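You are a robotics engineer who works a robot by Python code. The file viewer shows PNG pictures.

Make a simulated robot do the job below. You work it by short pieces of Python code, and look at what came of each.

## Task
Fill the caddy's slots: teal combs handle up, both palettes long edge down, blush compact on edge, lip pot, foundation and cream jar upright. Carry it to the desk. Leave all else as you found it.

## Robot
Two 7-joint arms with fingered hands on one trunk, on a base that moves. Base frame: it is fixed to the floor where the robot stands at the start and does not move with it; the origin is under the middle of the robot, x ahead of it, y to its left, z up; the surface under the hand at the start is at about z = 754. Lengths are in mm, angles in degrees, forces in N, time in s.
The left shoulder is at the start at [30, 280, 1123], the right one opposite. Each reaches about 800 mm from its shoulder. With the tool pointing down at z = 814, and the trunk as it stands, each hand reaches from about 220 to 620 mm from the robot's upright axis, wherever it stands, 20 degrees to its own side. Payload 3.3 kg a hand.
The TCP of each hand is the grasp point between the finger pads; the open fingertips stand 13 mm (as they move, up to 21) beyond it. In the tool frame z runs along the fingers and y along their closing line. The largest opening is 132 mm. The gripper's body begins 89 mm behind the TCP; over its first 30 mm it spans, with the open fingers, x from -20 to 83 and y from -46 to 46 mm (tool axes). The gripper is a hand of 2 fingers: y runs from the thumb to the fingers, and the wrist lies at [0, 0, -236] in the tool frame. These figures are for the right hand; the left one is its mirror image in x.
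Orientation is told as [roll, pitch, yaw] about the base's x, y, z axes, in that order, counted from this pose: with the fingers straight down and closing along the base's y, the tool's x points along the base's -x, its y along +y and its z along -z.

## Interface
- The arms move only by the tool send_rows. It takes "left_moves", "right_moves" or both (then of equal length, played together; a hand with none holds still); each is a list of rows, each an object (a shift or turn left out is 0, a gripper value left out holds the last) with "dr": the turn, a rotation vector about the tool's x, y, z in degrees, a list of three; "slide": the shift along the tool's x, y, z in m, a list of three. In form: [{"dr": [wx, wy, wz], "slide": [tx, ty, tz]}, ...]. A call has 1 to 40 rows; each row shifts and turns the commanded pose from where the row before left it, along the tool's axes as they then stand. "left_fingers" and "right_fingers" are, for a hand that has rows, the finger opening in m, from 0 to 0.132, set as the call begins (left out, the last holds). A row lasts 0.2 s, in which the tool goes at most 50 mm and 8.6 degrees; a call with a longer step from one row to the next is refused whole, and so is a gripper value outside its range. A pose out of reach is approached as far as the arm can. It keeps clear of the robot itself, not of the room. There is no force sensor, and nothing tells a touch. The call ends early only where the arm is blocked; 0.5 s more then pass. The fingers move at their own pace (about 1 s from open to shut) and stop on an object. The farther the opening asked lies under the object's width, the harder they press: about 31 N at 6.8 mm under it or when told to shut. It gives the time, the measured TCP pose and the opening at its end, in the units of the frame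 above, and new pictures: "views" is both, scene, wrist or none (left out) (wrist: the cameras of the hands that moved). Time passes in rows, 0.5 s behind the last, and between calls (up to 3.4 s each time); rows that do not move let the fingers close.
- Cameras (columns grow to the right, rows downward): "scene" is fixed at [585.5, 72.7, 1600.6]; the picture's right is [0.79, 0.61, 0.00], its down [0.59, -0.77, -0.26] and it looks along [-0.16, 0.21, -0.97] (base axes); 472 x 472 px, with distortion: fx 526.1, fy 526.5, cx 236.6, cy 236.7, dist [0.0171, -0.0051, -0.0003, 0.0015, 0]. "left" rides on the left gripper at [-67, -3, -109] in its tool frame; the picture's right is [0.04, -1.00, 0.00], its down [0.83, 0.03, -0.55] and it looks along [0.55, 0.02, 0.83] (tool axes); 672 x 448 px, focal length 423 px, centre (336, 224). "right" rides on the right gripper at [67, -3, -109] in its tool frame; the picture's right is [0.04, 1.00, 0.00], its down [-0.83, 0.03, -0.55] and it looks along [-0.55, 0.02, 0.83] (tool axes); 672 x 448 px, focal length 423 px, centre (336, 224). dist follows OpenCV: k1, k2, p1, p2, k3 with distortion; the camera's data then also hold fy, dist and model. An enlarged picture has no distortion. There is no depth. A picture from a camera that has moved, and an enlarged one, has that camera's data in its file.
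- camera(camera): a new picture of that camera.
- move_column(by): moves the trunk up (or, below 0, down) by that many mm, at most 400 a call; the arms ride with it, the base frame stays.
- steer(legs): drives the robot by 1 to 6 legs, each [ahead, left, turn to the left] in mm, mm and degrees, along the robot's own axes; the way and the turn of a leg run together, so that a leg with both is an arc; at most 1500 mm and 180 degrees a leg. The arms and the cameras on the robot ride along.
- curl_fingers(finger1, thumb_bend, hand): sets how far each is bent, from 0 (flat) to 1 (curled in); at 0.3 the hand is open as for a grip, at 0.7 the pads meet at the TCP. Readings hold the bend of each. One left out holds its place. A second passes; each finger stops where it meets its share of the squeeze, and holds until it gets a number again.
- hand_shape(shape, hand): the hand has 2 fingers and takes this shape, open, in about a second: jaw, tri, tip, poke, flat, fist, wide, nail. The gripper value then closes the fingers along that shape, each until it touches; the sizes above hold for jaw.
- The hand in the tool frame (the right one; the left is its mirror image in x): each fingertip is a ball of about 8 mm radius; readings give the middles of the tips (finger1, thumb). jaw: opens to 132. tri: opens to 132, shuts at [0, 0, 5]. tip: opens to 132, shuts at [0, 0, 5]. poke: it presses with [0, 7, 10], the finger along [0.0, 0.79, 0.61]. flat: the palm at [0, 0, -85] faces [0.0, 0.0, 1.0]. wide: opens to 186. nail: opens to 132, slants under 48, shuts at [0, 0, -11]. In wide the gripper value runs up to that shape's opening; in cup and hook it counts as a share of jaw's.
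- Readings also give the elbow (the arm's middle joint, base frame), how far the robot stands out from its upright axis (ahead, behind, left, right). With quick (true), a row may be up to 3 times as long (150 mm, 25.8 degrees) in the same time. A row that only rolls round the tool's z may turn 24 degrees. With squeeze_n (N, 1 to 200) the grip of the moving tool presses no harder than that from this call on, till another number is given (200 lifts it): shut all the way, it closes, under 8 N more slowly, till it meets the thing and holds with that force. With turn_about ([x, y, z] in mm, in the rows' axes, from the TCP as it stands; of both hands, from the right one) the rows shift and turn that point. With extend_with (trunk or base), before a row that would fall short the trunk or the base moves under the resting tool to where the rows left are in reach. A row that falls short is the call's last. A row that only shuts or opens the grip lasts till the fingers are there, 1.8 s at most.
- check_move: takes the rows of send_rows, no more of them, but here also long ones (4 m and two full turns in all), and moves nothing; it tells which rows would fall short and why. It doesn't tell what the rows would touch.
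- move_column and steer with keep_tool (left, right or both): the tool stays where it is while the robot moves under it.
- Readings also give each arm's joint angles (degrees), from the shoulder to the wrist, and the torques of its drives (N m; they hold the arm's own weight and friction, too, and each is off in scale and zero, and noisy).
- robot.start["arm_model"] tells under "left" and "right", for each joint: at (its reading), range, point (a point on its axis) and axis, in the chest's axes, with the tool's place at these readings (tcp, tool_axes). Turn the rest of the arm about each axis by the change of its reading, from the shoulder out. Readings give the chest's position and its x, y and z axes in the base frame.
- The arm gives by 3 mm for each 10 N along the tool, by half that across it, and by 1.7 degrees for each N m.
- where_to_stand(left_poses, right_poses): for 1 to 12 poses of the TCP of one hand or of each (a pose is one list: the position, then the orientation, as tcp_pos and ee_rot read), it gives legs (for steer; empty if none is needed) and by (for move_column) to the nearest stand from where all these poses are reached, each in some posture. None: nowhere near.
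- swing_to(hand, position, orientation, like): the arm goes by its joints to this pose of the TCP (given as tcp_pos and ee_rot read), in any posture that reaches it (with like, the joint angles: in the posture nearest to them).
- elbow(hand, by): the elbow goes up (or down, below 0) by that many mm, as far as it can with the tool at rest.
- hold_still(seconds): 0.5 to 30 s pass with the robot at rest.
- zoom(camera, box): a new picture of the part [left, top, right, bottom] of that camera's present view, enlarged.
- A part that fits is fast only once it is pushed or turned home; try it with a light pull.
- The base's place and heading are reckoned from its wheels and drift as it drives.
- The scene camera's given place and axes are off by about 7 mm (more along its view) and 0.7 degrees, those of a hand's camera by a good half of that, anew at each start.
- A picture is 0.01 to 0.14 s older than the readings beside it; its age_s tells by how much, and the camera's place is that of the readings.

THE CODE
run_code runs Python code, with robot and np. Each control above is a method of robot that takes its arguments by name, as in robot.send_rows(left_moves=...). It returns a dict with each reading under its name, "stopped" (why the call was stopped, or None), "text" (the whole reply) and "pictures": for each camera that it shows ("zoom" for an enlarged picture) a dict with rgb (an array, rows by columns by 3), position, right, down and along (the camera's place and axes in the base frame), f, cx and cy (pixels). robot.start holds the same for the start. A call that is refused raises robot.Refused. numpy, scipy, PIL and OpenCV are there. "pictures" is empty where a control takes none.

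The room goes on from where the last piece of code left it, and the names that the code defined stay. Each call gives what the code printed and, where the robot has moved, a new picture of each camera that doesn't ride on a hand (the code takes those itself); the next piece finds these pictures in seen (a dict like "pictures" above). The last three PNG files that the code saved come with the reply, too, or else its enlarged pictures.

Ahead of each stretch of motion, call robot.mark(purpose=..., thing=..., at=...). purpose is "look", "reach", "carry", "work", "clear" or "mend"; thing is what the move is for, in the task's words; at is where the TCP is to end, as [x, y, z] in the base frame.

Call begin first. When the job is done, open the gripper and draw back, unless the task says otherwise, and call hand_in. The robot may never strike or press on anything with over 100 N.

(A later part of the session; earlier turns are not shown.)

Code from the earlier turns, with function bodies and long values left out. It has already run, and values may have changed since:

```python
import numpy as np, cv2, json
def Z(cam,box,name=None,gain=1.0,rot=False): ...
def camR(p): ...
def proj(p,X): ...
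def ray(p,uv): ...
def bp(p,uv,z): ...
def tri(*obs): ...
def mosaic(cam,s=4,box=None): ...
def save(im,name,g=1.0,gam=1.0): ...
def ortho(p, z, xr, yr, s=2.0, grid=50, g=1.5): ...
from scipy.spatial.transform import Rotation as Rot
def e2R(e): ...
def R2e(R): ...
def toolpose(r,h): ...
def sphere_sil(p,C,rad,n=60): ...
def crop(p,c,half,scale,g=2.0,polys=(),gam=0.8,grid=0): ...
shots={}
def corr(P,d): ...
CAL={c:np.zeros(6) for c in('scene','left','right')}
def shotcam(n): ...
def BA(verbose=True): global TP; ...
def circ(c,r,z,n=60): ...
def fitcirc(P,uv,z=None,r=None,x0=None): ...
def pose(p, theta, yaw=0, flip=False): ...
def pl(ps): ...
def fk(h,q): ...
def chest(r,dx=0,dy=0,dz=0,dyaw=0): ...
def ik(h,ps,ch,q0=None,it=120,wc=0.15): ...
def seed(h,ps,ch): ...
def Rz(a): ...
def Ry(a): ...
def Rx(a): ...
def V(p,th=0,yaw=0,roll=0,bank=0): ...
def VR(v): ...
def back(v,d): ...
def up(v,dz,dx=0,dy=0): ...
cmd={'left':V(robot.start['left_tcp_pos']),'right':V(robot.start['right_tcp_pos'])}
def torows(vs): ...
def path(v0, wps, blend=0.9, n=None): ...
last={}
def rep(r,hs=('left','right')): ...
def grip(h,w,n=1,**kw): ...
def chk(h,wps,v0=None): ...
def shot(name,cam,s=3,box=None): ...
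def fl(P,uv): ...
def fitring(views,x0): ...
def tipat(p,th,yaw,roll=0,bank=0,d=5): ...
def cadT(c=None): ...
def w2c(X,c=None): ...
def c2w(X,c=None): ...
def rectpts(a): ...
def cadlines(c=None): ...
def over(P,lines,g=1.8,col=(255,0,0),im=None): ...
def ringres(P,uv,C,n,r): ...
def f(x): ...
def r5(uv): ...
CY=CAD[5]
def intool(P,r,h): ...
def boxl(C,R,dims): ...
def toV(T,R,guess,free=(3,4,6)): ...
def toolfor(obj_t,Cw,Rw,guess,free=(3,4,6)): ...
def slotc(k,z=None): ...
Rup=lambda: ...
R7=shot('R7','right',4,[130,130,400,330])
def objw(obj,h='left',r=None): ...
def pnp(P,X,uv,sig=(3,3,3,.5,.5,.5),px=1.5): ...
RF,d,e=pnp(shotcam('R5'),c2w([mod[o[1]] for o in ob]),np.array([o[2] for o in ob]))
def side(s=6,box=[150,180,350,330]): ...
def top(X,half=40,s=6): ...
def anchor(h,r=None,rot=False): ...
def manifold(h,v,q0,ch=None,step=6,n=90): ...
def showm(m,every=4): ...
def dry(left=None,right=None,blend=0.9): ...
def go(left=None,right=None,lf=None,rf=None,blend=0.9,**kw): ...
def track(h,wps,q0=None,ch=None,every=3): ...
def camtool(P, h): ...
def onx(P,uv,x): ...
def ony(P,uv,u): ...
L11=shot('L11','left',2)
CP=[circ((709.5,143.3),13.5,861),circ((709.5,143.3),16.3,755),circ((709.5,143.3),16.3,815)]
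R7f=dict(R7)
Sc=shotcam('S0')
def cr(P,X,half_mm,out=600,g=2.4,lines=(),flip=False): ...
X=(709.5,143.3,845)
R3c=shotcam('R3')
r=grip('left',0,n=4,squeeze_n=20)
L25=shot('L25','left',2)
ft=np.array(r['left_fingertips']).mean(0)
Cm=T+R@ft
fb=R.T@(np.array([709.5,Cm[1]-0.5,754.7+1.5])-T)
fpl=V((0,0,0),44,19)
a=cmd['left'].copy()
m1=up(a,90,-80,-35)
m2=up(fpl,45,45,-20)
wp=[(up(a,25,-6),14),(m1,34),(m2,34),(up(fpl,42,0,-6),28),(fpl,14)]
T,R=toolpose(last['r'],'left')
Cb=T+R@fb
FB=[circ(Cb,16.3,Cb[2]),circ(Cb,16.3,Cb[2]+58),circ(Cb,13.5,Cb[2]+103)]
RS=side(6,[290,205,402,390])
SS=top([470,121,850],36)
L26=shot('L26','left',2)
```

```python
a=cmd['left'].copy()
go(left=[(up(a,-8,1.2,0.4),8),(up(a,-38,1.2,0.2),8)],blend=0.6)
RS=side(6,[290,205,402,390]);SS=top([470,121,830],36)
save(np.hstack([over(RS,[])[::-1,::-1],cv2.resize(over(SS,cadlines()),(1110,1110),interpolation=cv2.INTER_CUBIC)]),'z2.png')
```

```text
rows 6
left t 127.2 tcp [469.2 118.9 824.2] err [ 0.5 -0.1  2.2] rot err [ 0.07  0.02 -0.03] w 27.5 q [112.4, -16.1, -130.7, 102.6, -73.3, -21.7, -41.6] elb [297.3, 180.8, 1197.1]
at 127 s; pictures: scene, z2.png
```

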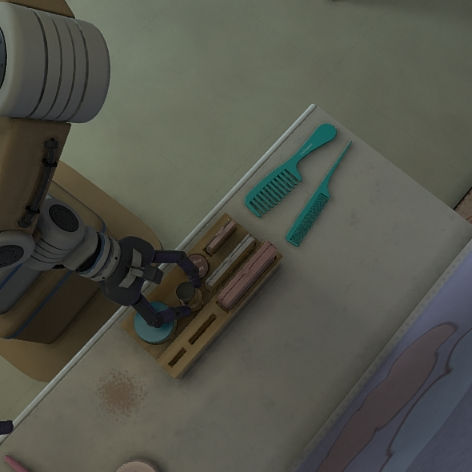

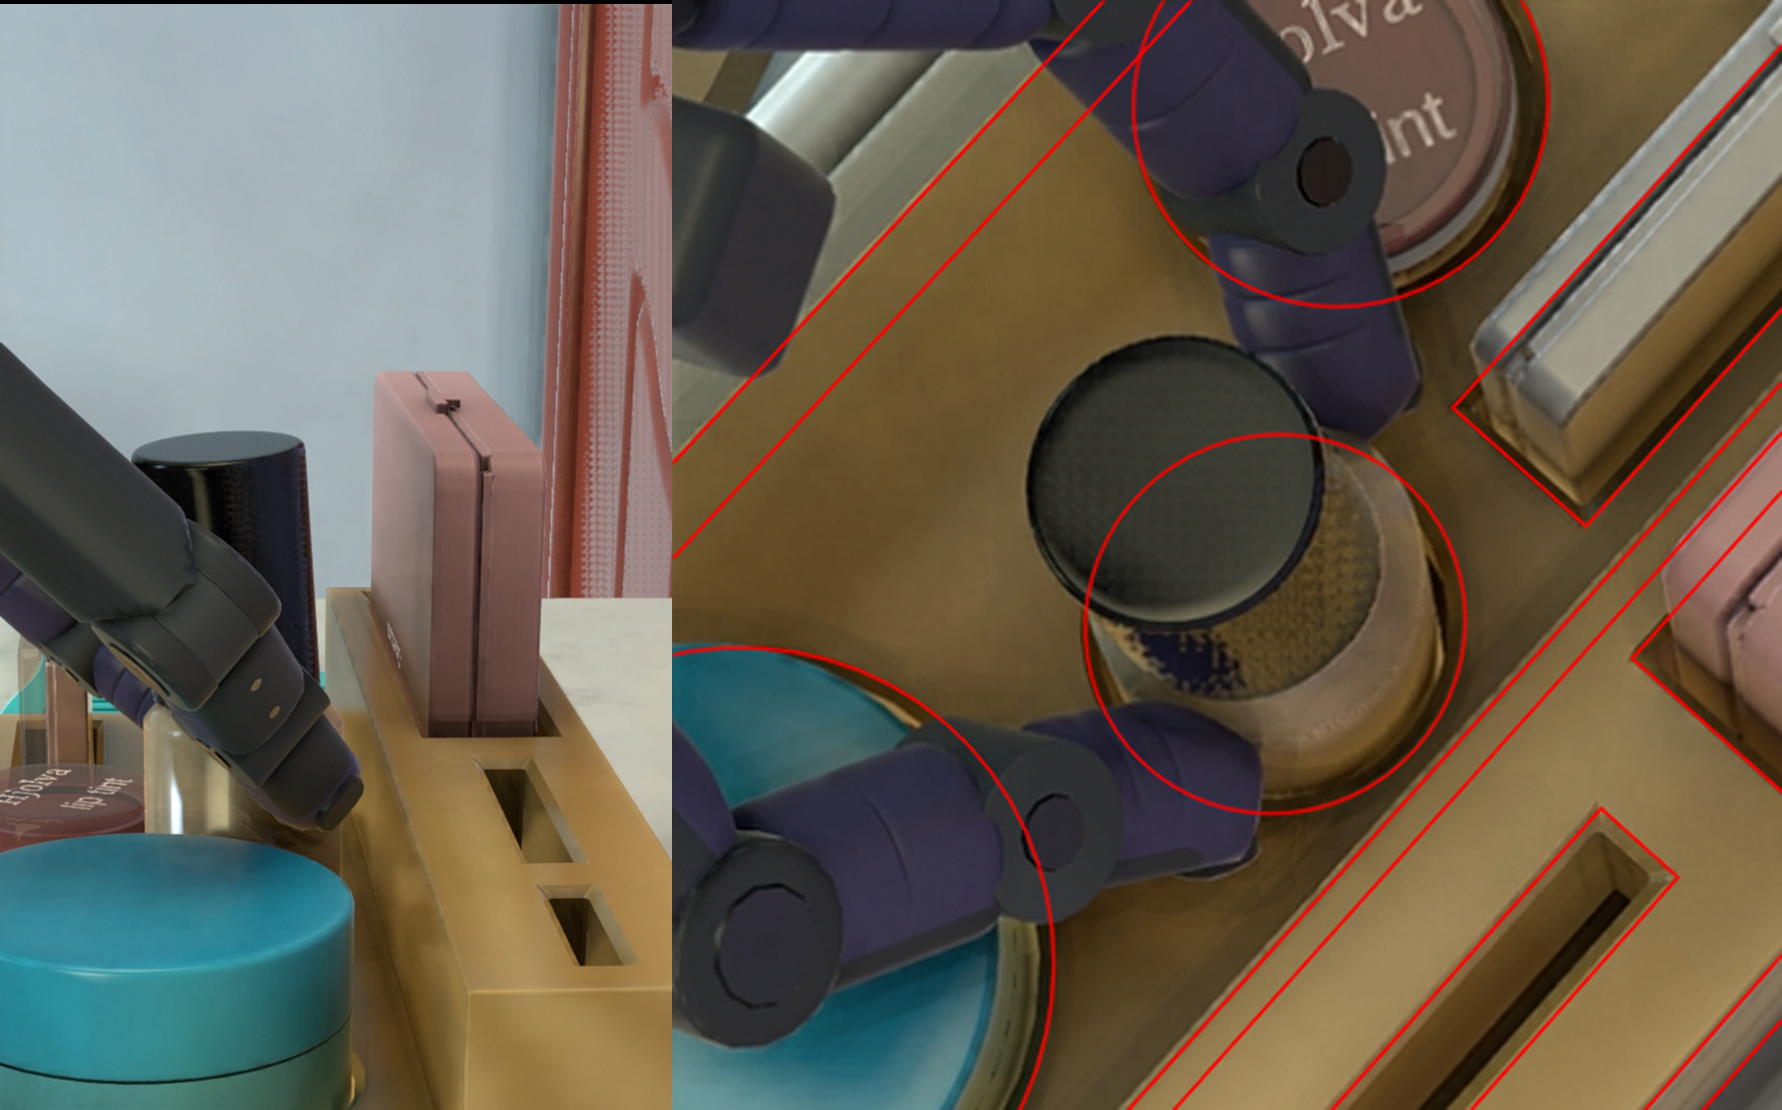

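```python
a=cmd['left'].copy()
robot.mark(purpose='clear',thing='foundation',at=up(a,26)[:3].tolist())
grip('left',45,n=2)
go(left=[(up(a,26,-1),13)],blend=0.5)
RS=side(6,[290,205,402,390]);SS=top([470,121,830],36);L27=shot('L27','left',2)
Cb=c2w((56.8,101.8,3.5));FB=[circ(Cb,16.3,Cb[2]+58),circ(Cb,13.5,Cb[2]+104)]
save(np.hstack([over(RS,FB)[::-1,::-1],cv2.resize(over(SS,cadlines()+FB),(1110,1110),interpolation=cv2.INTER_CUBIC)]),'z2.png')
save(over(L27,cadlines()+FB)[150:750,300:1100],'z1.png')
```

```text
left t 128.4 tcp [469.2 118.8 824.3] err [ 0.5 -0.2  2.3] rot err [-0.03  0.09 -0.  ] w 44.6 q [112.4, -16.0, -130.7, 102.6, -73.3, -21.8, -41.5] elb [297.3, 180.8, 1197.1]
[[0.6, 30.9, 6.8], [0.4, -30.7, 5.5]] [0.56, 0.56]
rows 4
left t 129.6 tcp [468.3 117.7 850.2] err [ 0.6 -1.3  2.2] rot err [-0.03  0.09 -0.  ] w 44.5 q [116.4, -14.5, -127.6, 105.1, -74.7, -19.1, -41.9] elb [287.3, 186.8, 1217.2]
at 130 s; pictures: scene, z2.png, z1.png
```

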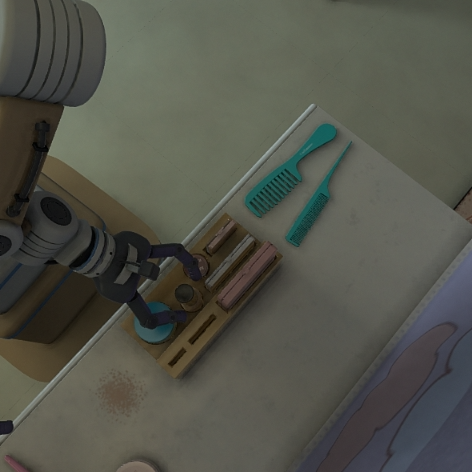

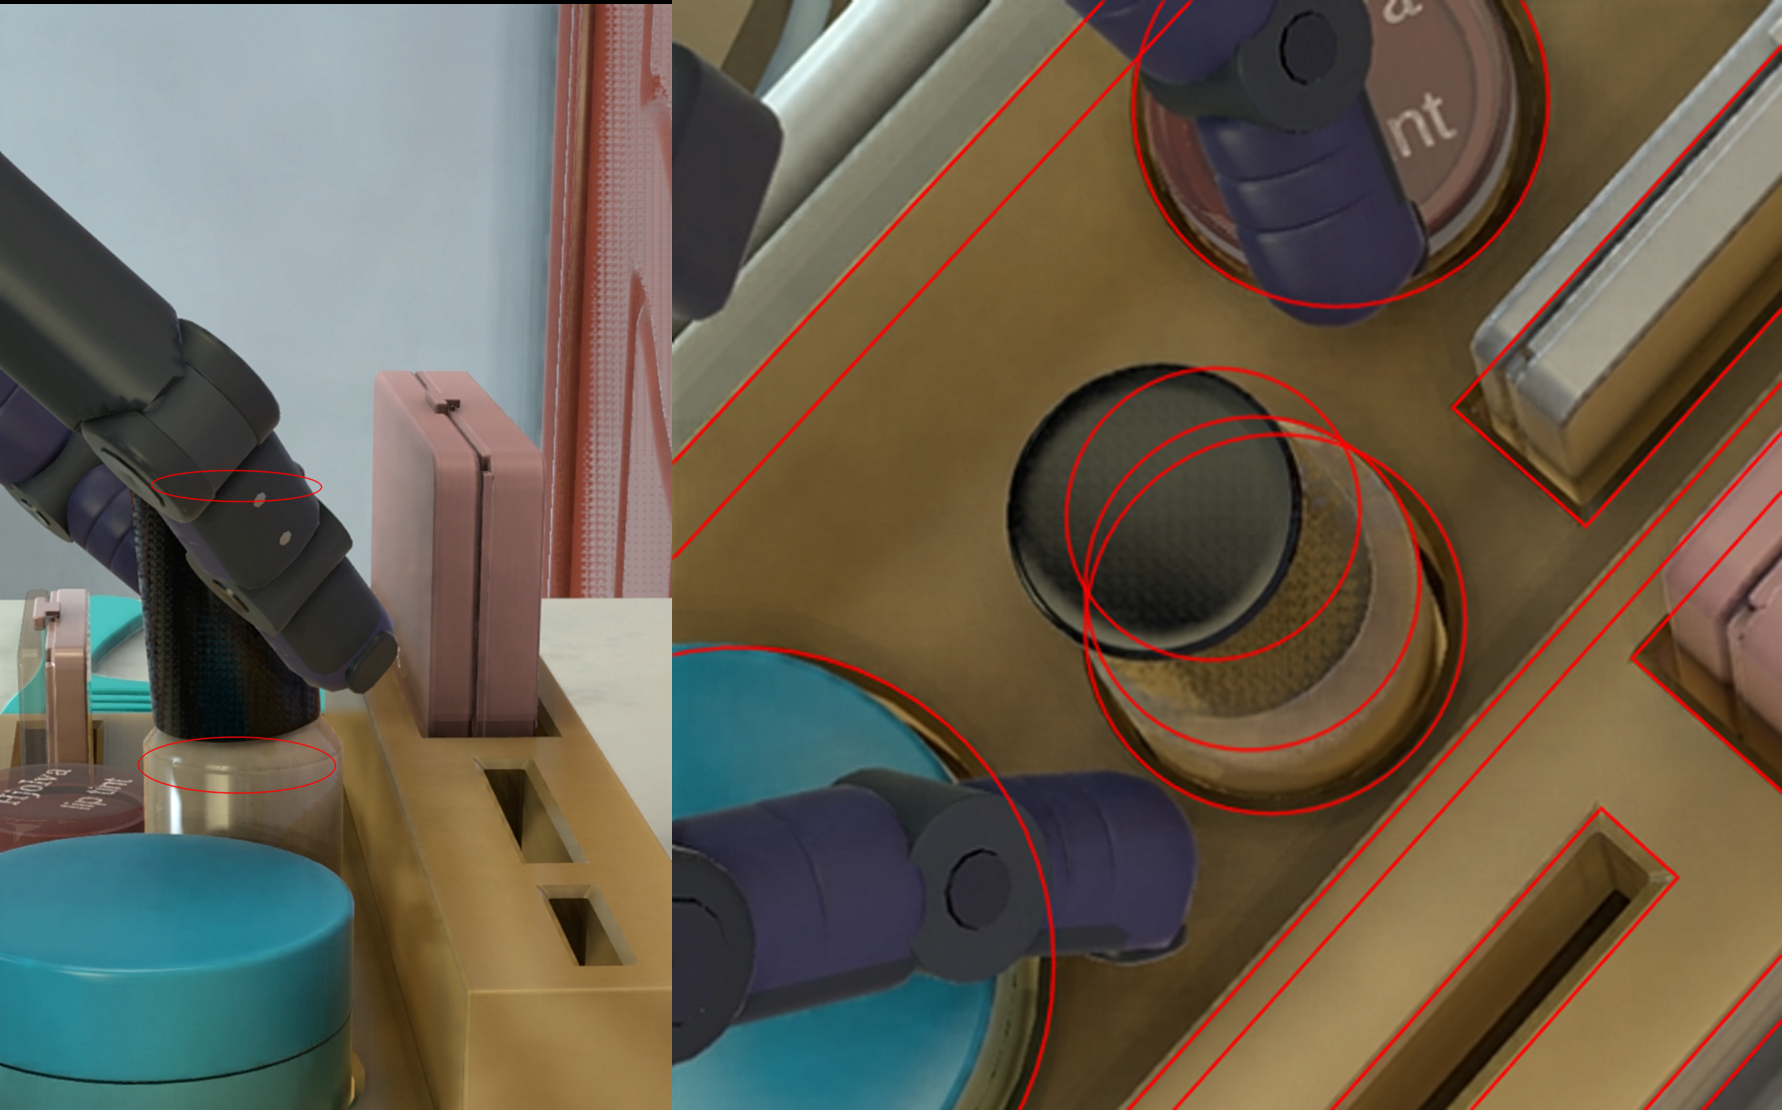

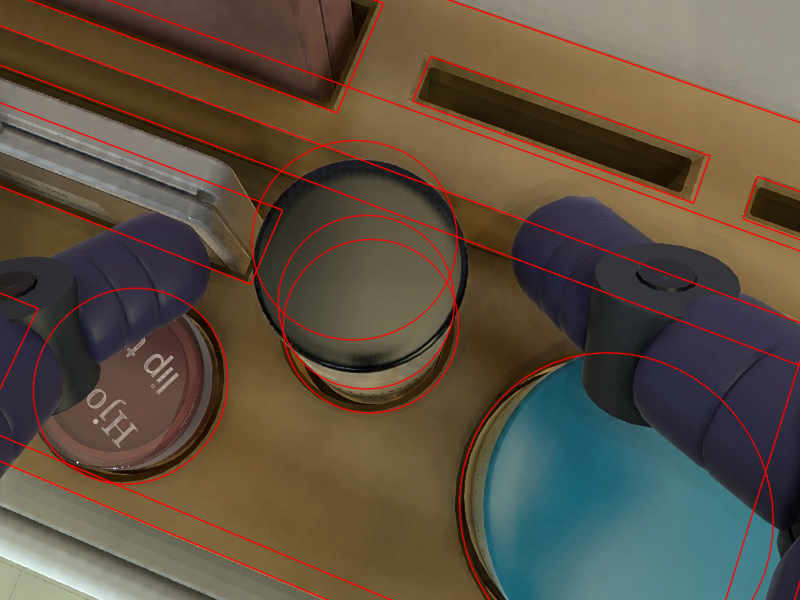

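```python
k=SS['rgb'].shape[0]/1110
def sp_(u,v): return ((u-672)*k,v*k)
Xt,res=tri((SS,sp_(1154,512)),(L27,(660,414)));print(w2c(Xt),res)
print('top at z',w2c(bp(SS,sp_(1154,512),754.7+109)))
Xb,res=tri((SS,sp_(1229,573)),(RS,fl(RS,(236,720))));print(w2c(Xb),res)
Xs,res=tri((SS,sp_(1255,588)),(RS,fl(RS,(243,755))));print('shoulder',w2c(Xs),res)
T,R=toolpose(last['r'],'left');print('tips',w2c(T+R@[0,0,5]))
```

```text
[ 53.24709852  98.70520437 110.87024153] [np.float64(0.5958353836305549), np.float64(0.5958353836306032)]
top at z [[ 53.06020358  98.20979927 109.01197493]]
[ 56.25059124 100.53061386  69.38040839] [np.float64(0.4035821739932482), np.float64(0.4035821739931948)]
shoulder [ 57.79447944 101.47268924  63.07273689] [np.float64(0.046783061405959635), np.float64(0.04678306140592214)]
tips [57.67694657 99.68988787 91.90921937]
at 130 s; pictures: none, as the robot has not moved
```

```python
a=cmd['left'].copy();off=np.array(last['r']['left_tcp_pos'])-a[:3]
Rc_=Rz(CY)
p1=up(a,0);p1[:3]+=Rc_@np.array([54.65-57.7,99.4-99.7,0])
cb=c2w((56.3,100.5,69.4));ax=Rc_@np.array([-3.2,-2.1,40]);ax/=np.linalg.norm(ax)
rv=np.cross(ax,[0,0,1]);Q=Rot.from_rotvec(rv/np.linalg.norm(rv)*np.arccos(ax[2])).as_matrix()
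real=p1[:3]+off-[0,0,2]
p2=toV(c2w((57.8,101.5,69.4))+Q@(real-cb)-off+[0,0,2],Q@VR(p1),p1);print(p1.round(1),p2.round(1))
robot.mark(purpose='mend',thing='foundation cap',at=p2[:3].tolist())
go(left=[(p1,5)],blend=0.2)
grip('left',0,n=4,squeeze_n=14)
go(left=[(up(p2,0.7),3),(up(p2,-2.2),2)],blend=0.4)
RS=side(6,[290,205,402,390]);SS=top([470,121,830],36)
Cb=c2w((57.8,101.5,5));FB=[circ(Cb,16.3,Cb[2]+58),circ(Cb,13.5,Cb[2]+104)]
save(np.hstack([over(RS,FB)[::-1,::-1],cv2.resize(over(SS,FB),(1110,1110),interpolation=cv2.INTER_CUBIC)]),'z2.png');print(last['r']['left_joint torques'],shots['L27']['r']['left_joint torques'])
```

```text
[464.6 118.9 848.   44.   19.    0.    0. ] [468.2 120.9 848.4  38.6  19.    0.   -0.9]
rows 2
left t 130.2 tcp [463.8 119.2 849.5] err [-0.8  0.3  1.5] rot err [-0.1   0.07 -0.07] w 44.5 q [116.4, -14.7, -127.5, 106.0, -75.1, -19.3, -40.8] elb [289.0, 185.3, 1219.6]
left t 132.2 tcp [463.9 119.1 849.3] err [-0.7  0.2  1.3] rot err [-0.03  0.09 -0.  ] w 22.6 q [116.4, -14.7, -127.5, 106.0, -75.1, -19.3, -40.9] elb [289.0, 185.3, 1219.6]
[[0.2, 19.2, 4.6], [-0.2, -19.7, 5.8]] [0.64, 0.63]
rows 4
left t 133.2 tcp [469.7 121.3 849.3] err [1.5 0.4 3.1] rot err [ 0.06 -0.19  0.11] w 23.0 q [117.1, -9.4, -125.9, 105.1, -70.9, -16.6, -47.7] elb [297.4, 210.5, 1226.4]
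[10.07, 2.37, 4.09, -0.93, -0.25, 0.14, -0.12] [11.01, 2.21, 3.97, -1.67, -0.85, -0.12, -0.12]
at 133 s; pictures: scene, z2.png
```

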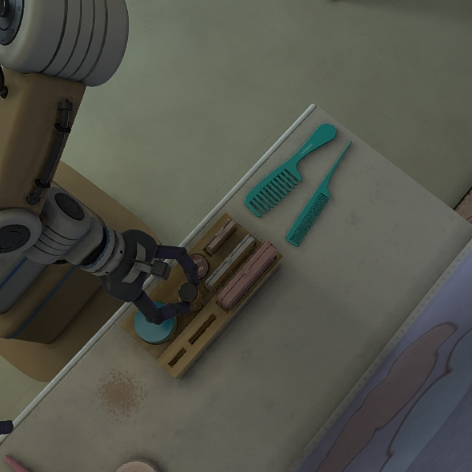

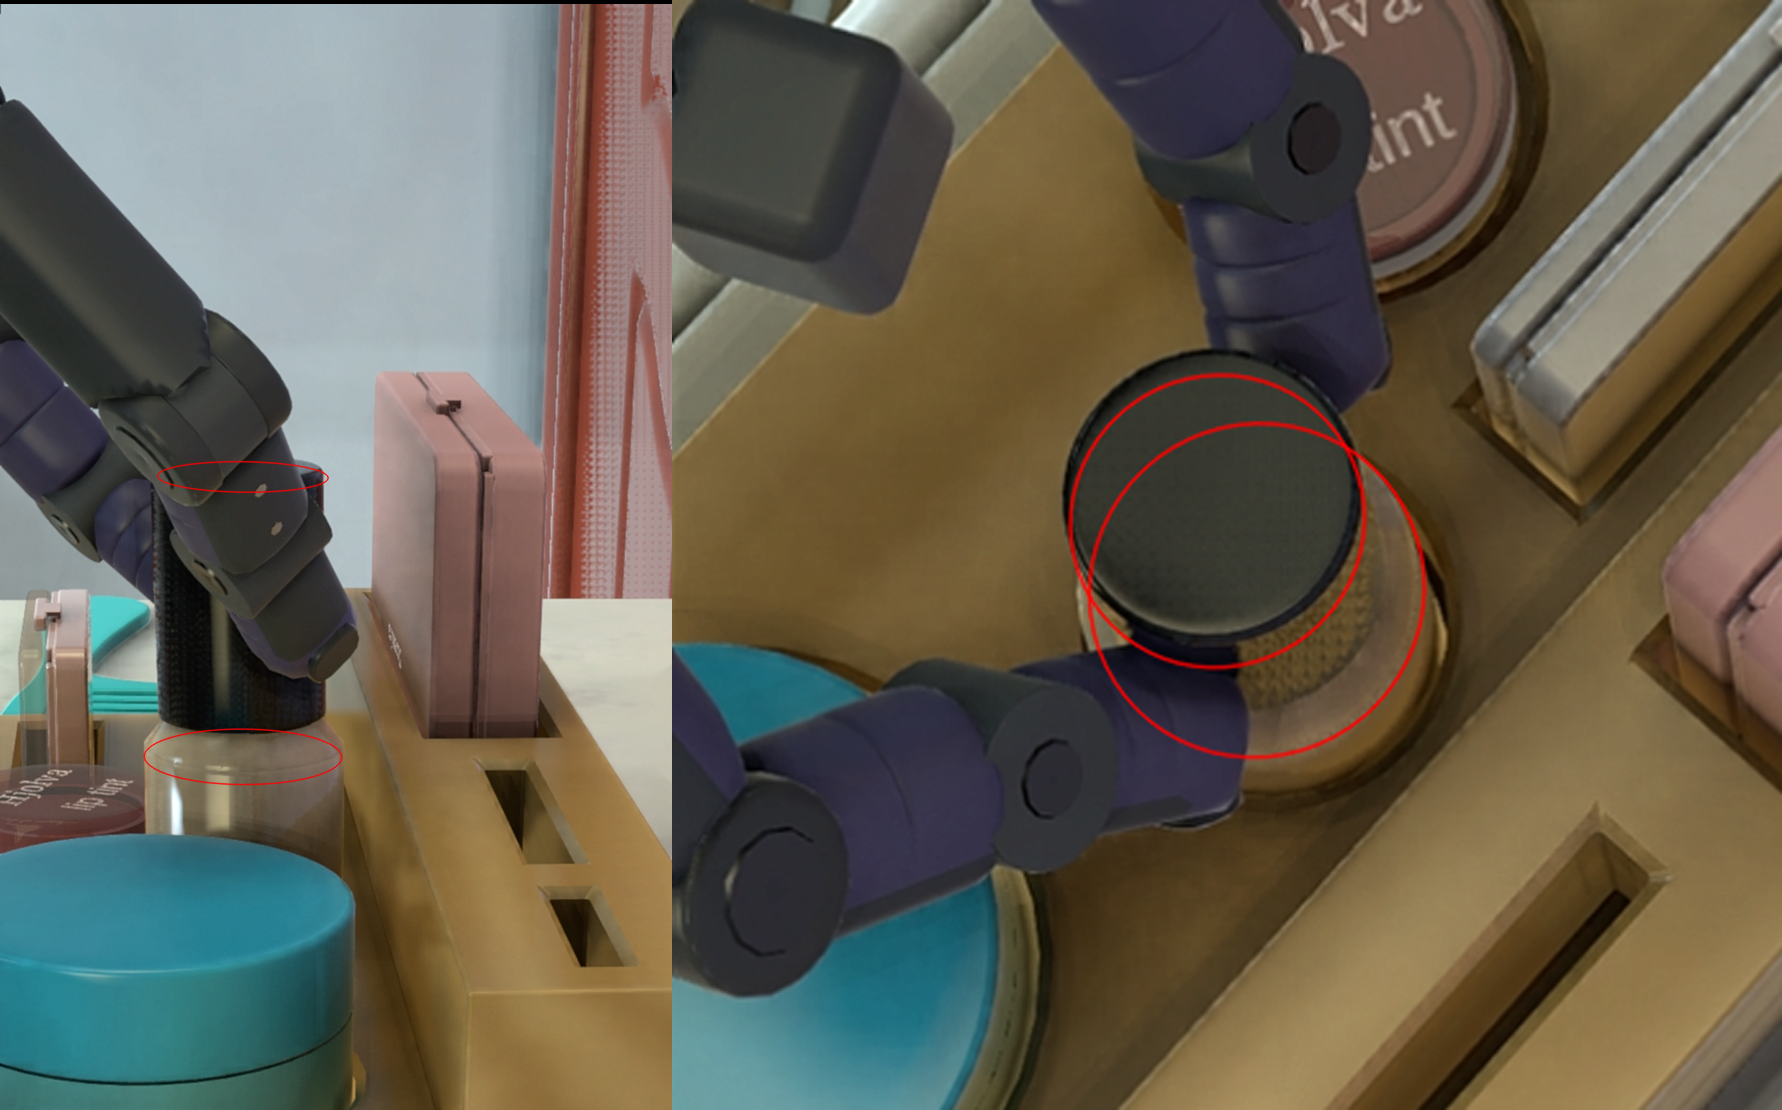

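```python
a=cmd['left'].copy()
r=go(left=[(up(a,-1.5,0.5,-1.0),2)],blend=0.2);print(r['left_joint torques'])
a=cmd['left'].copy()
robot.mark(purpose='clear',thing='foundation',at=up(a,45)[:3].tolist())
grip('left',44,n=2)
go(left=[(up(a,48,-4,4),18)],blend=0.5)
RS=side(6,[290,205,402,390]);SS=top([470,121,830],36)
save(np.hstack([over(RS,FB)[::-1,::-1],cv2.resize(over(SS,FB),(1110,1110),interpolation=cv2.INTER_CUBIC)]),'z2.png')
```

```text
rows 2
left t 133.7 tcp [468.3 120.9 848.6] err [-0.4  1.   3.9] rot err [-0.16 -0.26  0.02] w 23.1 q [117.0, -9.4, -126.0, 104.8, -70.8, -16.6, -47.9] elb [296.0, 212.8, 1225.7]
[8.86, 1.43, 3.54, -1.27, 0.0, 0.28, -0.07]
left t 135.0 tcp [468.5 120.8 846.9] err [-0.2  0.9  2.2] rot err [-0.05 -0.12  0.05] w 43.8 q [116.8, -9.5, -126.1, 104.8, -70.7, -16.7, -47.9] elb [295.8, 208.9, 1222.6]
[[0.2, 30.1, 4.6], [-0.1, -30.8, 4.6]] [0.57, 0.57]
rows 4
left t 136.2 tcp [464.9 123.8 894.2] err [ 0.2 -0.1  1.5] rot err [-0.05 -0.12 -0.05] w 43.8 q [123.6, -6.3, -121.2, 109.0, -73.2, -11.4, -48.6] elb [282.7, 224.0, 1253.6]
at 136 s; pictures: scene, z2.png
```

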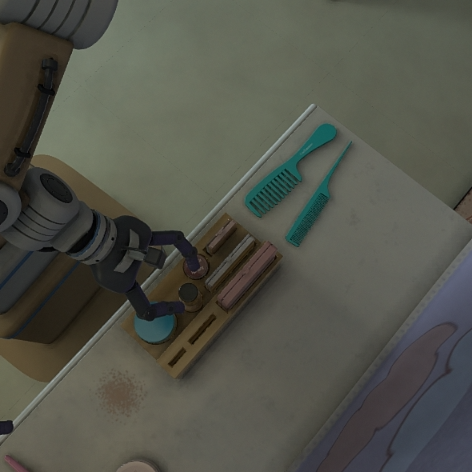

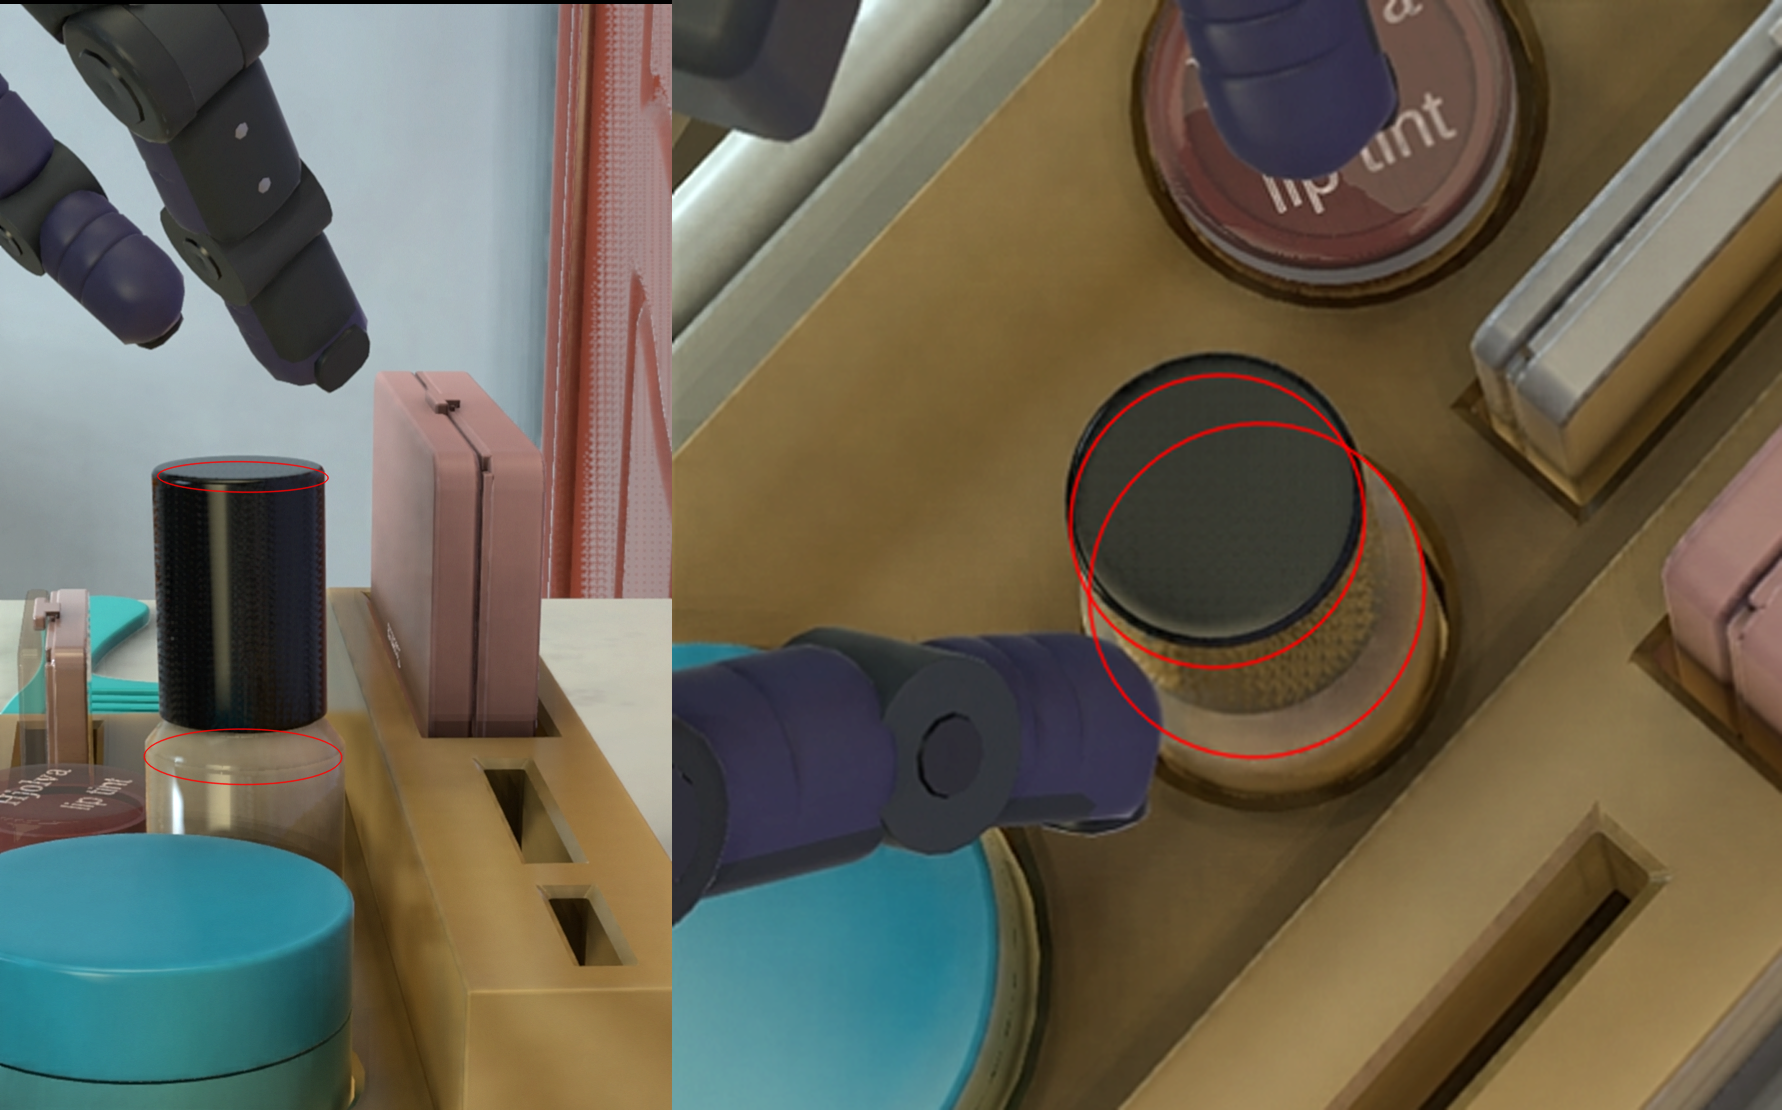

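```python
SS=corr(mosaic('scene',6,[236,115,362,255]),CAL['scene']);Scomb=SS
save(ortho(SS,758.5,(415,565),(285,530),6,10,1.7),'z1.png')
tl=V(c2w((101.7,25,128))+[11,0,0],90,CY);wl=V(c2w((101.8,76,128))+[11,0,0],90,CY)
tc=V((532,395,756),0,93.4)
for dz in(0,-150):
    ch=chest(last['r'],0,0,dz)
    for nm,v in(('tail',tl),('tail hover',up(tl,50)),('wide',wl)):
        print(dz,nm)
        q,e,P=ik('left',(v[:3],VR(v)),ch,[100,10,-120,110,0,-95,-150])
        m=manifold('left',v,q,ch)
        showm([x for x in m if x[2].min()>-4],4)
```

```text
0 tail
   [  73.   -4. -109.   86.  -85. -109.  -76.] [ 300.  229. 1019.] margin -1 j5 
   [  79.   -3. -116.   91.  -67. -104.  -87.] [ 308.  234. 1041.] margin 11 j6 
   [  83.   -3. -123.   94.  -48. -102.  -99.] [ 314.  237. 1060.] margin 13 j6 
   [  87.   -4. -130.   96.  -29. -101. -111.] [ 317.  236. 1076.] margin 14 j6 
   [  90.   -5. -137.   97.  -10. -100. -123.] [ 318.  231. 1088.] margin 10 j3 
   [  92.   -7. -145.   97.   10. -100. -135.] [ 317.  222. 1095.] margin 2 j3 
0 tail hover
   [  73.    2.  -95.   96.  -86. -111.  -90.] [ 304.  257. 1022.] margin -2 j5 
   [  80.    3. -105.  100.  -67. -106.  -99.] [ 314.  262. 1051.] margin 9 j6 
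   [  85.    3. -113.  103.  -49. -103. -109.] [ 319.  264. 1075.] margin 12 j6 
   [  90.    2. -122.  104.  -29. -102. -120.] [ 322.  262. 1097.] margin 13 j6 
   [  94.    0. -130.  105.  -10. -101. -130.] [ 323.  255. 1114.] margin 14 j6 
   [  98.   -3. -138.  105.    9. -101. -141.] [ 322.  243. 1127.] margin 9 j3 
   [ 100.   -7. -146.  104.   29. -102. -151.] [ 319.  226. 1135.] margin 1 j3 
0 wide
   [  74.    5. -109.   94.  -88. -111.  -73.] [ 304.  275. 1020.] margin -4 j5 
   [  80.    4. -119.   98.  -70. -106.  -82.] [ 314.  274. 1048.] margin 9 j6 
   [  86.    3. -127.  101.  -51. -103.  -92.] [ 319.  271. 1072.] margin 12 j6 
   [  90.    2. -135.  103.  -32. -102. -103.] [ 322.  265. 1092.] margin 12 j3 
   [  94.   -1. -144.  104.  -13. -101. -114.] [ 322.  255. 1107.] margin 3 j3 
-150 tail
   [  69.    5.  -68.  110.  -86. -109. -119.] [302. 274. 864.] margin -2 j5 
   [  76.    9.  -78.  112.  -68. -105. -125.] [313. 293. 896.] margin 10 j6 
   [  83.   11.  -89.  114.  -50. -102. -133.] [318. 305. 927.] margin 13 j6 
   [  90.   12.  -99.  115.  -31. -101. -141.] [321. 309. 956.] margin 14 j6 
   [  96.   11. -109.  116.  -12. -100. -150.] [322. 307. 982.] margin 15 j6 
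   [ 102.    9. -119.  116.    7. -100. -158.] [ 321.  297. 1006.] margin 14 j7 
   [ 107.    5. -129.  115.   27. -100. -167.] [ 319.  279. 1026.] margin 5 j7 
   [ 110.   -0. -138.  114.   46. -102. -175.] [ 315.  255. 1042.] margin -3 j7 
-150 tail hover
   [  67.    3.  -55.  113.  -84. -107. -135.] [301. 266. 861.] margin 0 j5 
   [  74.    8.  -65.  115.  -66. -103. -141.] [311. 292. 890.] margin 12 j6 
   [  80.   12.  -76.  117.  -47. -101. -148.] [316. 310. 918.] margin 14 j6 
   [  87.   14.  -86.  118.  -28. -100. -156.] [319. 321. 947.] margin 15 j6 
   [  94.   15.  -97.  118.   -9.  -99. -164.] [320. 323. 975.] margin 8 j7 
   [ 100.   14. -107.  118.    9.  -99. -172.] [ 319.  318. 1002.] margin 0 j7 
-150 wide
   [  70.   16.  -69.  118.  -84. -104. -118.] [301. 329. 874.] margin 0 j5 
   [  79.   19.  -81.  120.  -66. -101. -123.] [308. 345. 911.] margin 14 j6 
   [  87.   21.  -93.  121.  -49.  -99. -129.] [312. 353. 946.] margin 16 j6 
   [  95.   21. -105.  122.  -31.  -98. -136.] [313. 354. 979.] margin 17 j6 
   [ 102.   19. -116.  122.  -12.  -97. -143.] [ 313.  346. 1010.] margin 18 j6 
   [ 109.   15. -128.  122.    6.  -97. -150.] [ 312.  331. 1036.] margin 18 j6 
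   [ 114.   10. -138.  122.   25.  -98. -157.] [ 310.  308. 1058.] margin 9 j3 
   [ 117.    4. -148.  121.   45.  -99. -164.] [ 306.  278. 1074.] margin -1 j3
at 136 s; pictures: z1.png
```

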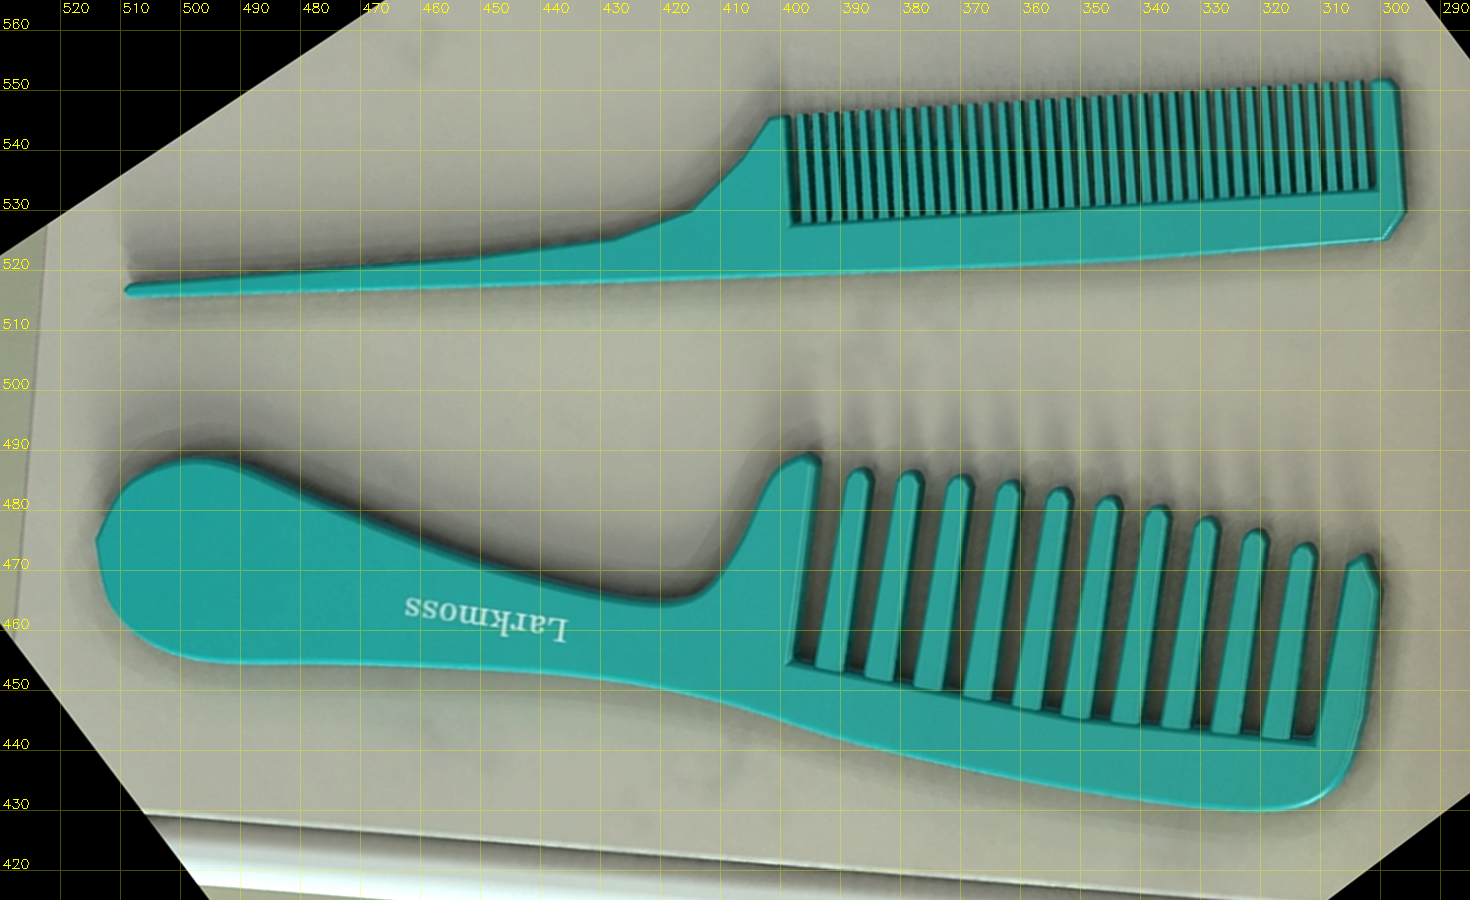

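```python
tc=V((532.8,393.5,754.7),0,93.4)
m=V((505,300,900),15,65)
wp=[m,up(tc,60),(up(tc,20),20)]
for mid in (V((520,300,960),35,45),V((500,260,960),45,20),V((520,250,980),50,40)):
    full=wp+[tc,up(tc,60),mid,up(tl,70,0,15),up(tl,45),tl]
    print(mid,dry(left=full))
q=track('left',full,every=3)
```

```text
36 left hand would fall short: row 29, 30, 31, 32, 33, 34, 35, 36 (row 29: the arm would meet the robot's body; short by 8.0 mm and 3.0 degrees; another posture of the arm reaches the last pose; with extend_with the robot looks for a place from which the rows are in reach)
left fingertips at the last pose, as now bent (base frame): [[528.0, 71.0, 884.0], [523.0, 10.0, 884.0]]
[520. 300. 960.  35.  45.   0.   0.] False
36 left hand would fall short: row 31, 32, 33, 34, 35, 36 (row 31: the arm would meet the robot's body; short by 30.0 mm and 8.0 degrees; another posture of the arm reaches the last pose; with extend_with the robot looks for a place from which the rows are in reach)
left fingertips at the last pose, as now bent (base frame): [[528.0, 71.0, 884.0], [523.0, 10.0, 884.0]]
[500. 260. 960.  45.  20.   0.   0.] False
36 left hand would fall short: row 29, 30, 31, 32, 33, 34, 35, 36 (row 29: the arm would meet the robot's body; short by 24.0 mm and 8.0 degrees; another posture of the arm reaches the last pose; with extend_with the robot looks for a place from which the rows are in reach)
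left fingertips at the last pose, as now bent (base frame): [[528.0, 71.0, 884.0], [523.0, 10.0, 884.0]]
[520. 250. 980.  50.  40.   0.   0.] False
0 [465. 124. 893.  39.  19.   0.  -1.] [ 123.   -6. -122.  108.  -72.  -12.  -50.] 0.0 [ 287.  221. 1256.]
3 [477. 178. 895.  31.  33.   0.  -1.] [ 123.    1. -124.  101.  -72.   -1.  -52.] 0.0 [ 291.  259. 1257.]
6 [495. 257. 898.  21.  54.   0.  -0.] [ 122.   11. -128.   85.  -72.   14.  -58.] 0.0 [ 294.  307. 1250.]
9 [514. 330. 873.  10.  74.   0.   0.] [ 115.   16. -134.   63.  -71.   26.  -62.] 0.0 [ 302.  338. 1214.]
12 [532. 389. 812.   1.  92.   0.   0.] [ 101.   16. -142.   34.  -64.   44.  -63.] 0.0 [ 316.  341. 1141.]
15 [533. 393. 782.   0.  93.   0.   0.] [  96.   16. -144.   29.  -60.   46.  -61.] 0.0 [ 317.  337. 1116.]
18 [530. 361. 852.  11.  81.   0.   0.] [ 108.   14. -135.   47.  -73.   28.  -66.] 0.0 [ 314.  325. 1180.]
21 [526. 317. 903.  27.  65.   0.   0.] [ 118.    9. -131.   70.  -78.   12.  -61.] 0.0 [ 303.  300. 1229.]
24 [522. 272. 955.  42.  48.   0.   0.] [ 126.    3. -130.   91.  -80.    0.  -53.] 0.0 [ 285.  267. 1270.]
27 [520. 211. 975.  58.  31.   0.   0.] [ 130.   -8. -131.  106.  -81.  -15.  -41.] 0.0 [ 271.  213. 1280.]
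30 [520. 137. 964.  73.  14.   0.   0.] [ 125.  -23. -138.  111.  -84.  -33.  -26.] 8.6 [ 262.  144. 1247.]
31 [520. 112. 961.  78.   8.   0.   0.] [ 124.  -23. -139.  111.  -84.  -41.  -27.] 24.4 [ 266.  144. 1239.]
32 [521.  88. 957.  83.   3.   0.   0.] [ 121.  -23. -140.  110.  -84.  -50.  -29.] 37.9 [ 272.  145. 1226.]
33 [521.  63. 950.  88.  -2.   0.   0.] [ 116.  -23. -142.  106.  -84.  -59.  -32.] 47.9 [ 281.  145. 1204.]
34 [521.  46. 925.  90.  -4.   0.   0.] [ 107.  -23. -143.   97.  -84.  -67.  -36.] 52.2 [ 290.  146. 1164.]
36 [521.  41. 883.  90.  -4.   0.   0.] [  75.   -4. -111.   87.  -80. -107.  -79.] 0.0 [ 303.  230. 1025.]
at 136 s; pictures: scene
```

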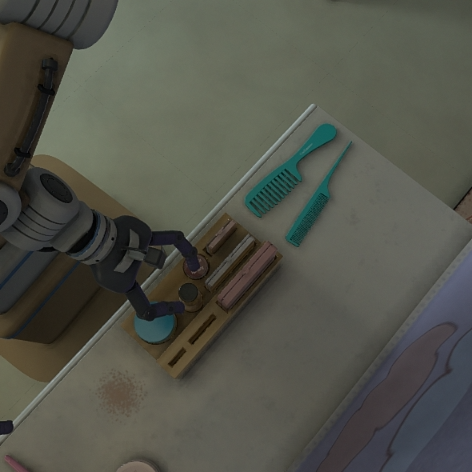

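```python
cands={'a':[V((540,330,900),25,10),V((545,230,950),70,-8)],'b':[V((550,330,900),35,0),V((560,220,950),80,-10)],'c':[V((540,340,890),15,20),V((540,240,950),60,-15)],'d':[V((560,300,920),40,-5)]}
for k,mids in cands.items():
    full=wp+[tc,up(tc,60)]+mids+[up(tl,62,0,25),up(tl,45),tl]
    print(k,dry(left=full))
q=track('left',wp+[tc,up(tc,60)]+cands['a']+[up(tl,62,0,25),up(tl,45),tl],every=3)
```

```text
a True
41 left hand would fall short: row 34, 35, 36, 37, 38, 39, 40 (row 34: joint 3, 7 at its end (1 is at the shoulder); short by 31.0 mm and 6.0 degrees; another posture of the arm reaches the last pose; with extend_with the robot looks for a place from which the rows are in reach)
left fingertips at the last pose, as now bent (base frame): [[528.0, 71.0, 884.0], [524.0, 10.0, 884.0]]
b False
c True
39 left hand would fall short: row 35, 36, 37, 38, 39 (row 35: the arm would meet the robot's body; short by 28.0 mm and 6.0 degrees; another posture of the arm reaches the last pose; with extend_with the robot looks for a place from which the rows are in reach)
left fingertips at the last pose, as now bent (base frame): [[528.0, 71.0, 884.0], [523.0, 10.0, 884.0]]
d False
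0 [465. 124. 893.  39.  19.   0.  -1.] [ 123.   -6. -122.  108.  -72.  -12.  -50.] 0.0 [ 287.  221. 1256.]
3 [477. 179. 895.  31.  33.   0.  -1.] [ 123.    2. -124.  101.  -72.   -1.  -52.] 0.0 [ 291.  259. 1257.]
6 [495. 258. 898.  21.  54.   0.  -0.] [ 122.   11. -128.   85.  -72.   14.  -58.] 0.0 [ 294.  308. 1249.]
9 [514. 332. 871.  10.  75.   0.   0.] [ 115.   17. -134.   63.  -71.   27.  -63.] 0.0 [ 303.  339. 1212.]
12 [532. 391. 810.   0.  92.   0.   0.] [ 100.   16. -143.   33.  -64.   45.  -63.] 0.0 [ 316.  341. 1138.]
15 [533. 393. 786.   0.  93.   0.   0.] [  96.   16. -144.   29.  -60.   46.  -62.] 0.0 [ 317.  338. 1118.]
18 [534. 381. 832.   5.  76.   0.   0.] [ 106.   16. -141.   42.  -66.   37.  -74.] 0.0 [ 314.  340. 1166.]
21 [536. 364. 855.  12.  54.   0.   0.] [ 113.   20. -137.   62.  -64.   24.  -84.] 0.0 [ 301.  356. 1203.]
24 [538. 347. 877.  18.  32.   0.   0.] [ 120.   25. -136.   80.  -59.   12.  -95.] 0.0 [ 282.  380. 1231.]
27 [540. 327. 900.  26.  11.   0.   0.] [ 126.   32. -135.   95.  -53.    1. -109.] 0.0 [ 258.  414. 1248.]
30 [542. 282. 924.  47.   1.   0.   0.] [ 126.   37. -134.  115.  -46.  -30. -109.] 0.0 [ 246.  435. 1243.]
33 [544. 231. 947.  68.  -7.   0.   0.] [ 117.   42. -136.  125.  -12.  -60. -138.] 0.0 [ 248.  457. 1198.]
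36 [528. 118. 946.  84.  -6.   0.   0.] [ 108.   12. -141.  119.    3.  -92. -133.] 0.0 [ 316.  318. 1176.]
39 [521.  41. 895.  90.  -4.   0.   0.] [  92.   -5. -140.  100.    1. -100. -131.] 0.0 [ 319.  231. 1100.]
at 136 s; pictures: scene
```

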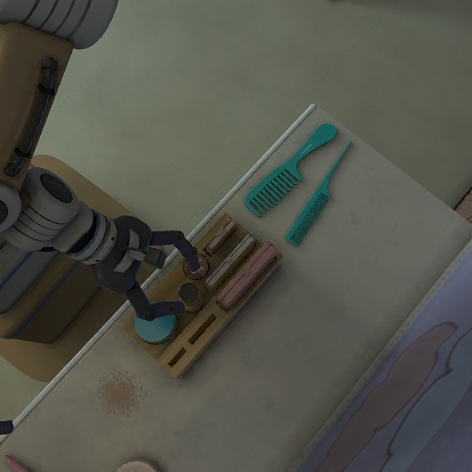

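```python
robot.mark(purpose='reach',thing='tail comb',at=tc[:3].tolist())
r=robot.hand_shape(shape='nail',hand='left');last['r']=r;print(r['left_fingertips'],r['left_gripper_width'])
go(left=[m,up(tc,55),(up(tc,18),20)],lf=38)
r=last['r'];print(r['left_fingertips'],r['left_shape'])
L28=shot('L28','left',2)
tailo=np.array([(517,509),(525,428),(530,414),(545.5,401.5),(552,299),(530,295.7),(525,299),(519.3,400),(515.5,509)])
TO=[np.c_[tailo,np.full(len(tailo),758)]]
T,R=toolpose(r,'left')
tips=[T+R@np.array(f) for f in r['left_fingertips']];print(tips)
RS=side(6,[270,215,382,330])
save(over(L28,TO+[circ(t,8,757) for t in tips]),'z1.png')
```

```text
[[-0.3, 73.3, 5.9], [0.1, -73.5, 4.7]] 131.7
rows 15
left t 141.3 tcp [531.9 394.1 774.5] err [-0.9  0.6  1.8] rot err [-0.01  0.1   0.3 ] w 38.5 q [96.5, 17.4, -139.8, 33.5, -60.9, 41.2, -60.8] elb [315.4, 348.8, 1120.7]
[[-0.1, 27.9, -11.6], [0.6, -28.4, -11.3]] nail
[array([504.07194703, 392.40064941, 786.14867699]), array([560.29916088, 395.33523811, 785.75041546])]
at 141 s; pictures: scene, z1.png
```

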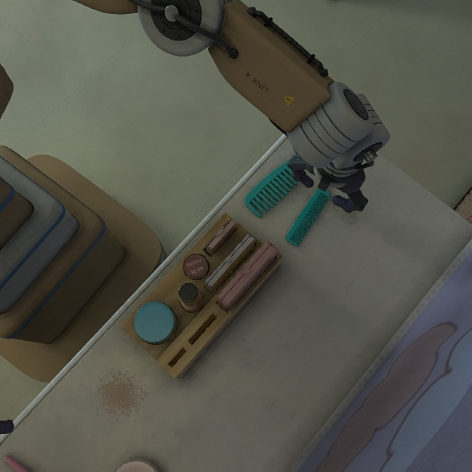

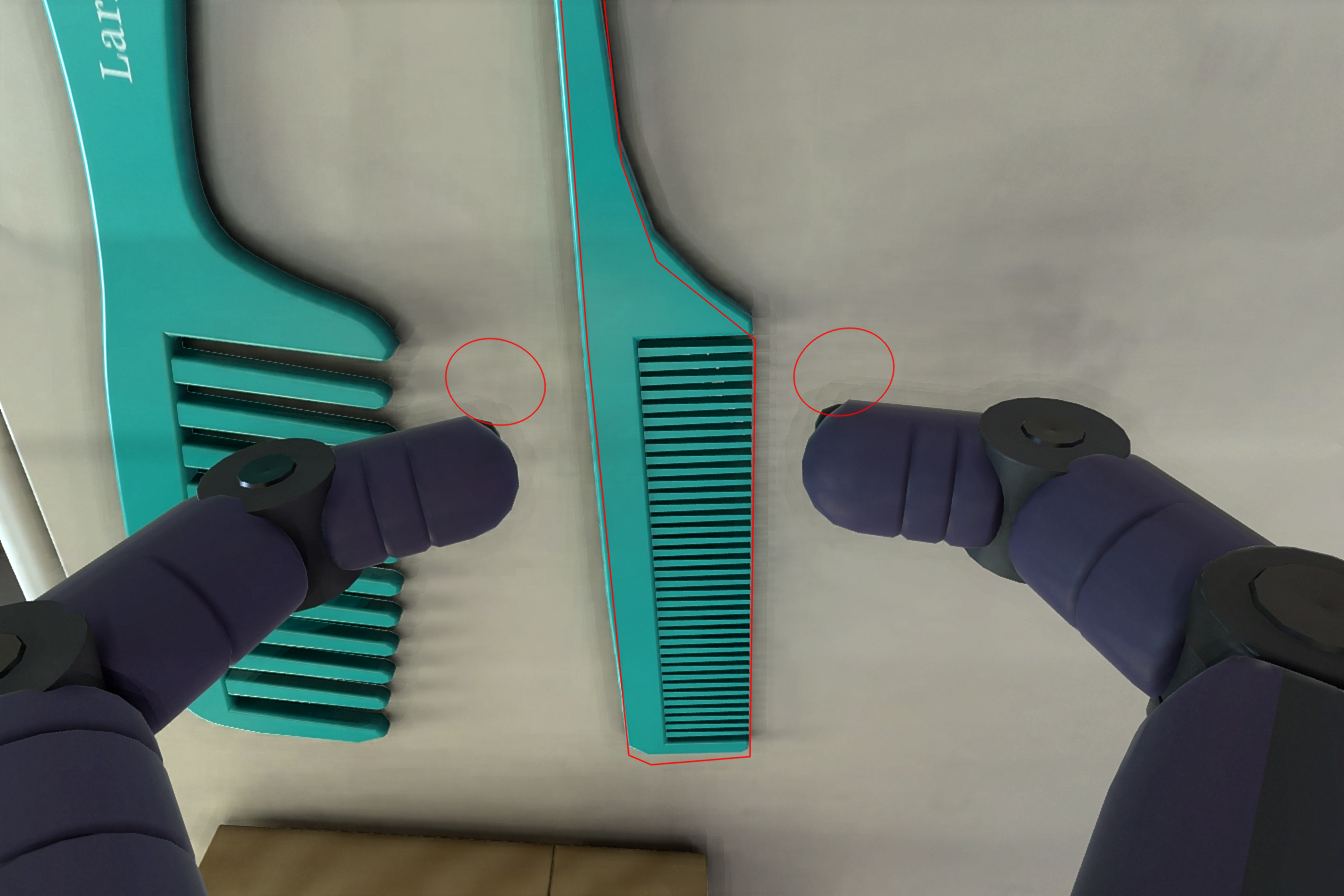

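```python
a=cmd['left'].copy()
tq0=np.array(last['r']['left_joint torques'])
r=go(left=[(up(a,-20.2,0,1.5),8)],blend=0.5);print(np.array(r['left_joint torques'])-tq0)
RS=side(6,[250,215,362,300]);L29=shot('L29','left',2)
save(over(L29,TO),'z1.png');save(over(RS,[])[::-1,::-1],'z2.png')
```

```text
rows 4
left t 142.5 tcp [531.3 395.5 752.3] err [-1.5  0.5 -0.2] rot err [-0.01  0.1   0.2 ] w 38.5 q [93.3, 16.6, -141.4, 30.6, -57.8, 42.5, -59.8] elb [312.9, 343.7, 1098.9]
[-0.19  1.47 -0.56 -0.27  0.16  0.03 -0.11]
at 143 s; pictures: scene, z1.png, z2.png
```

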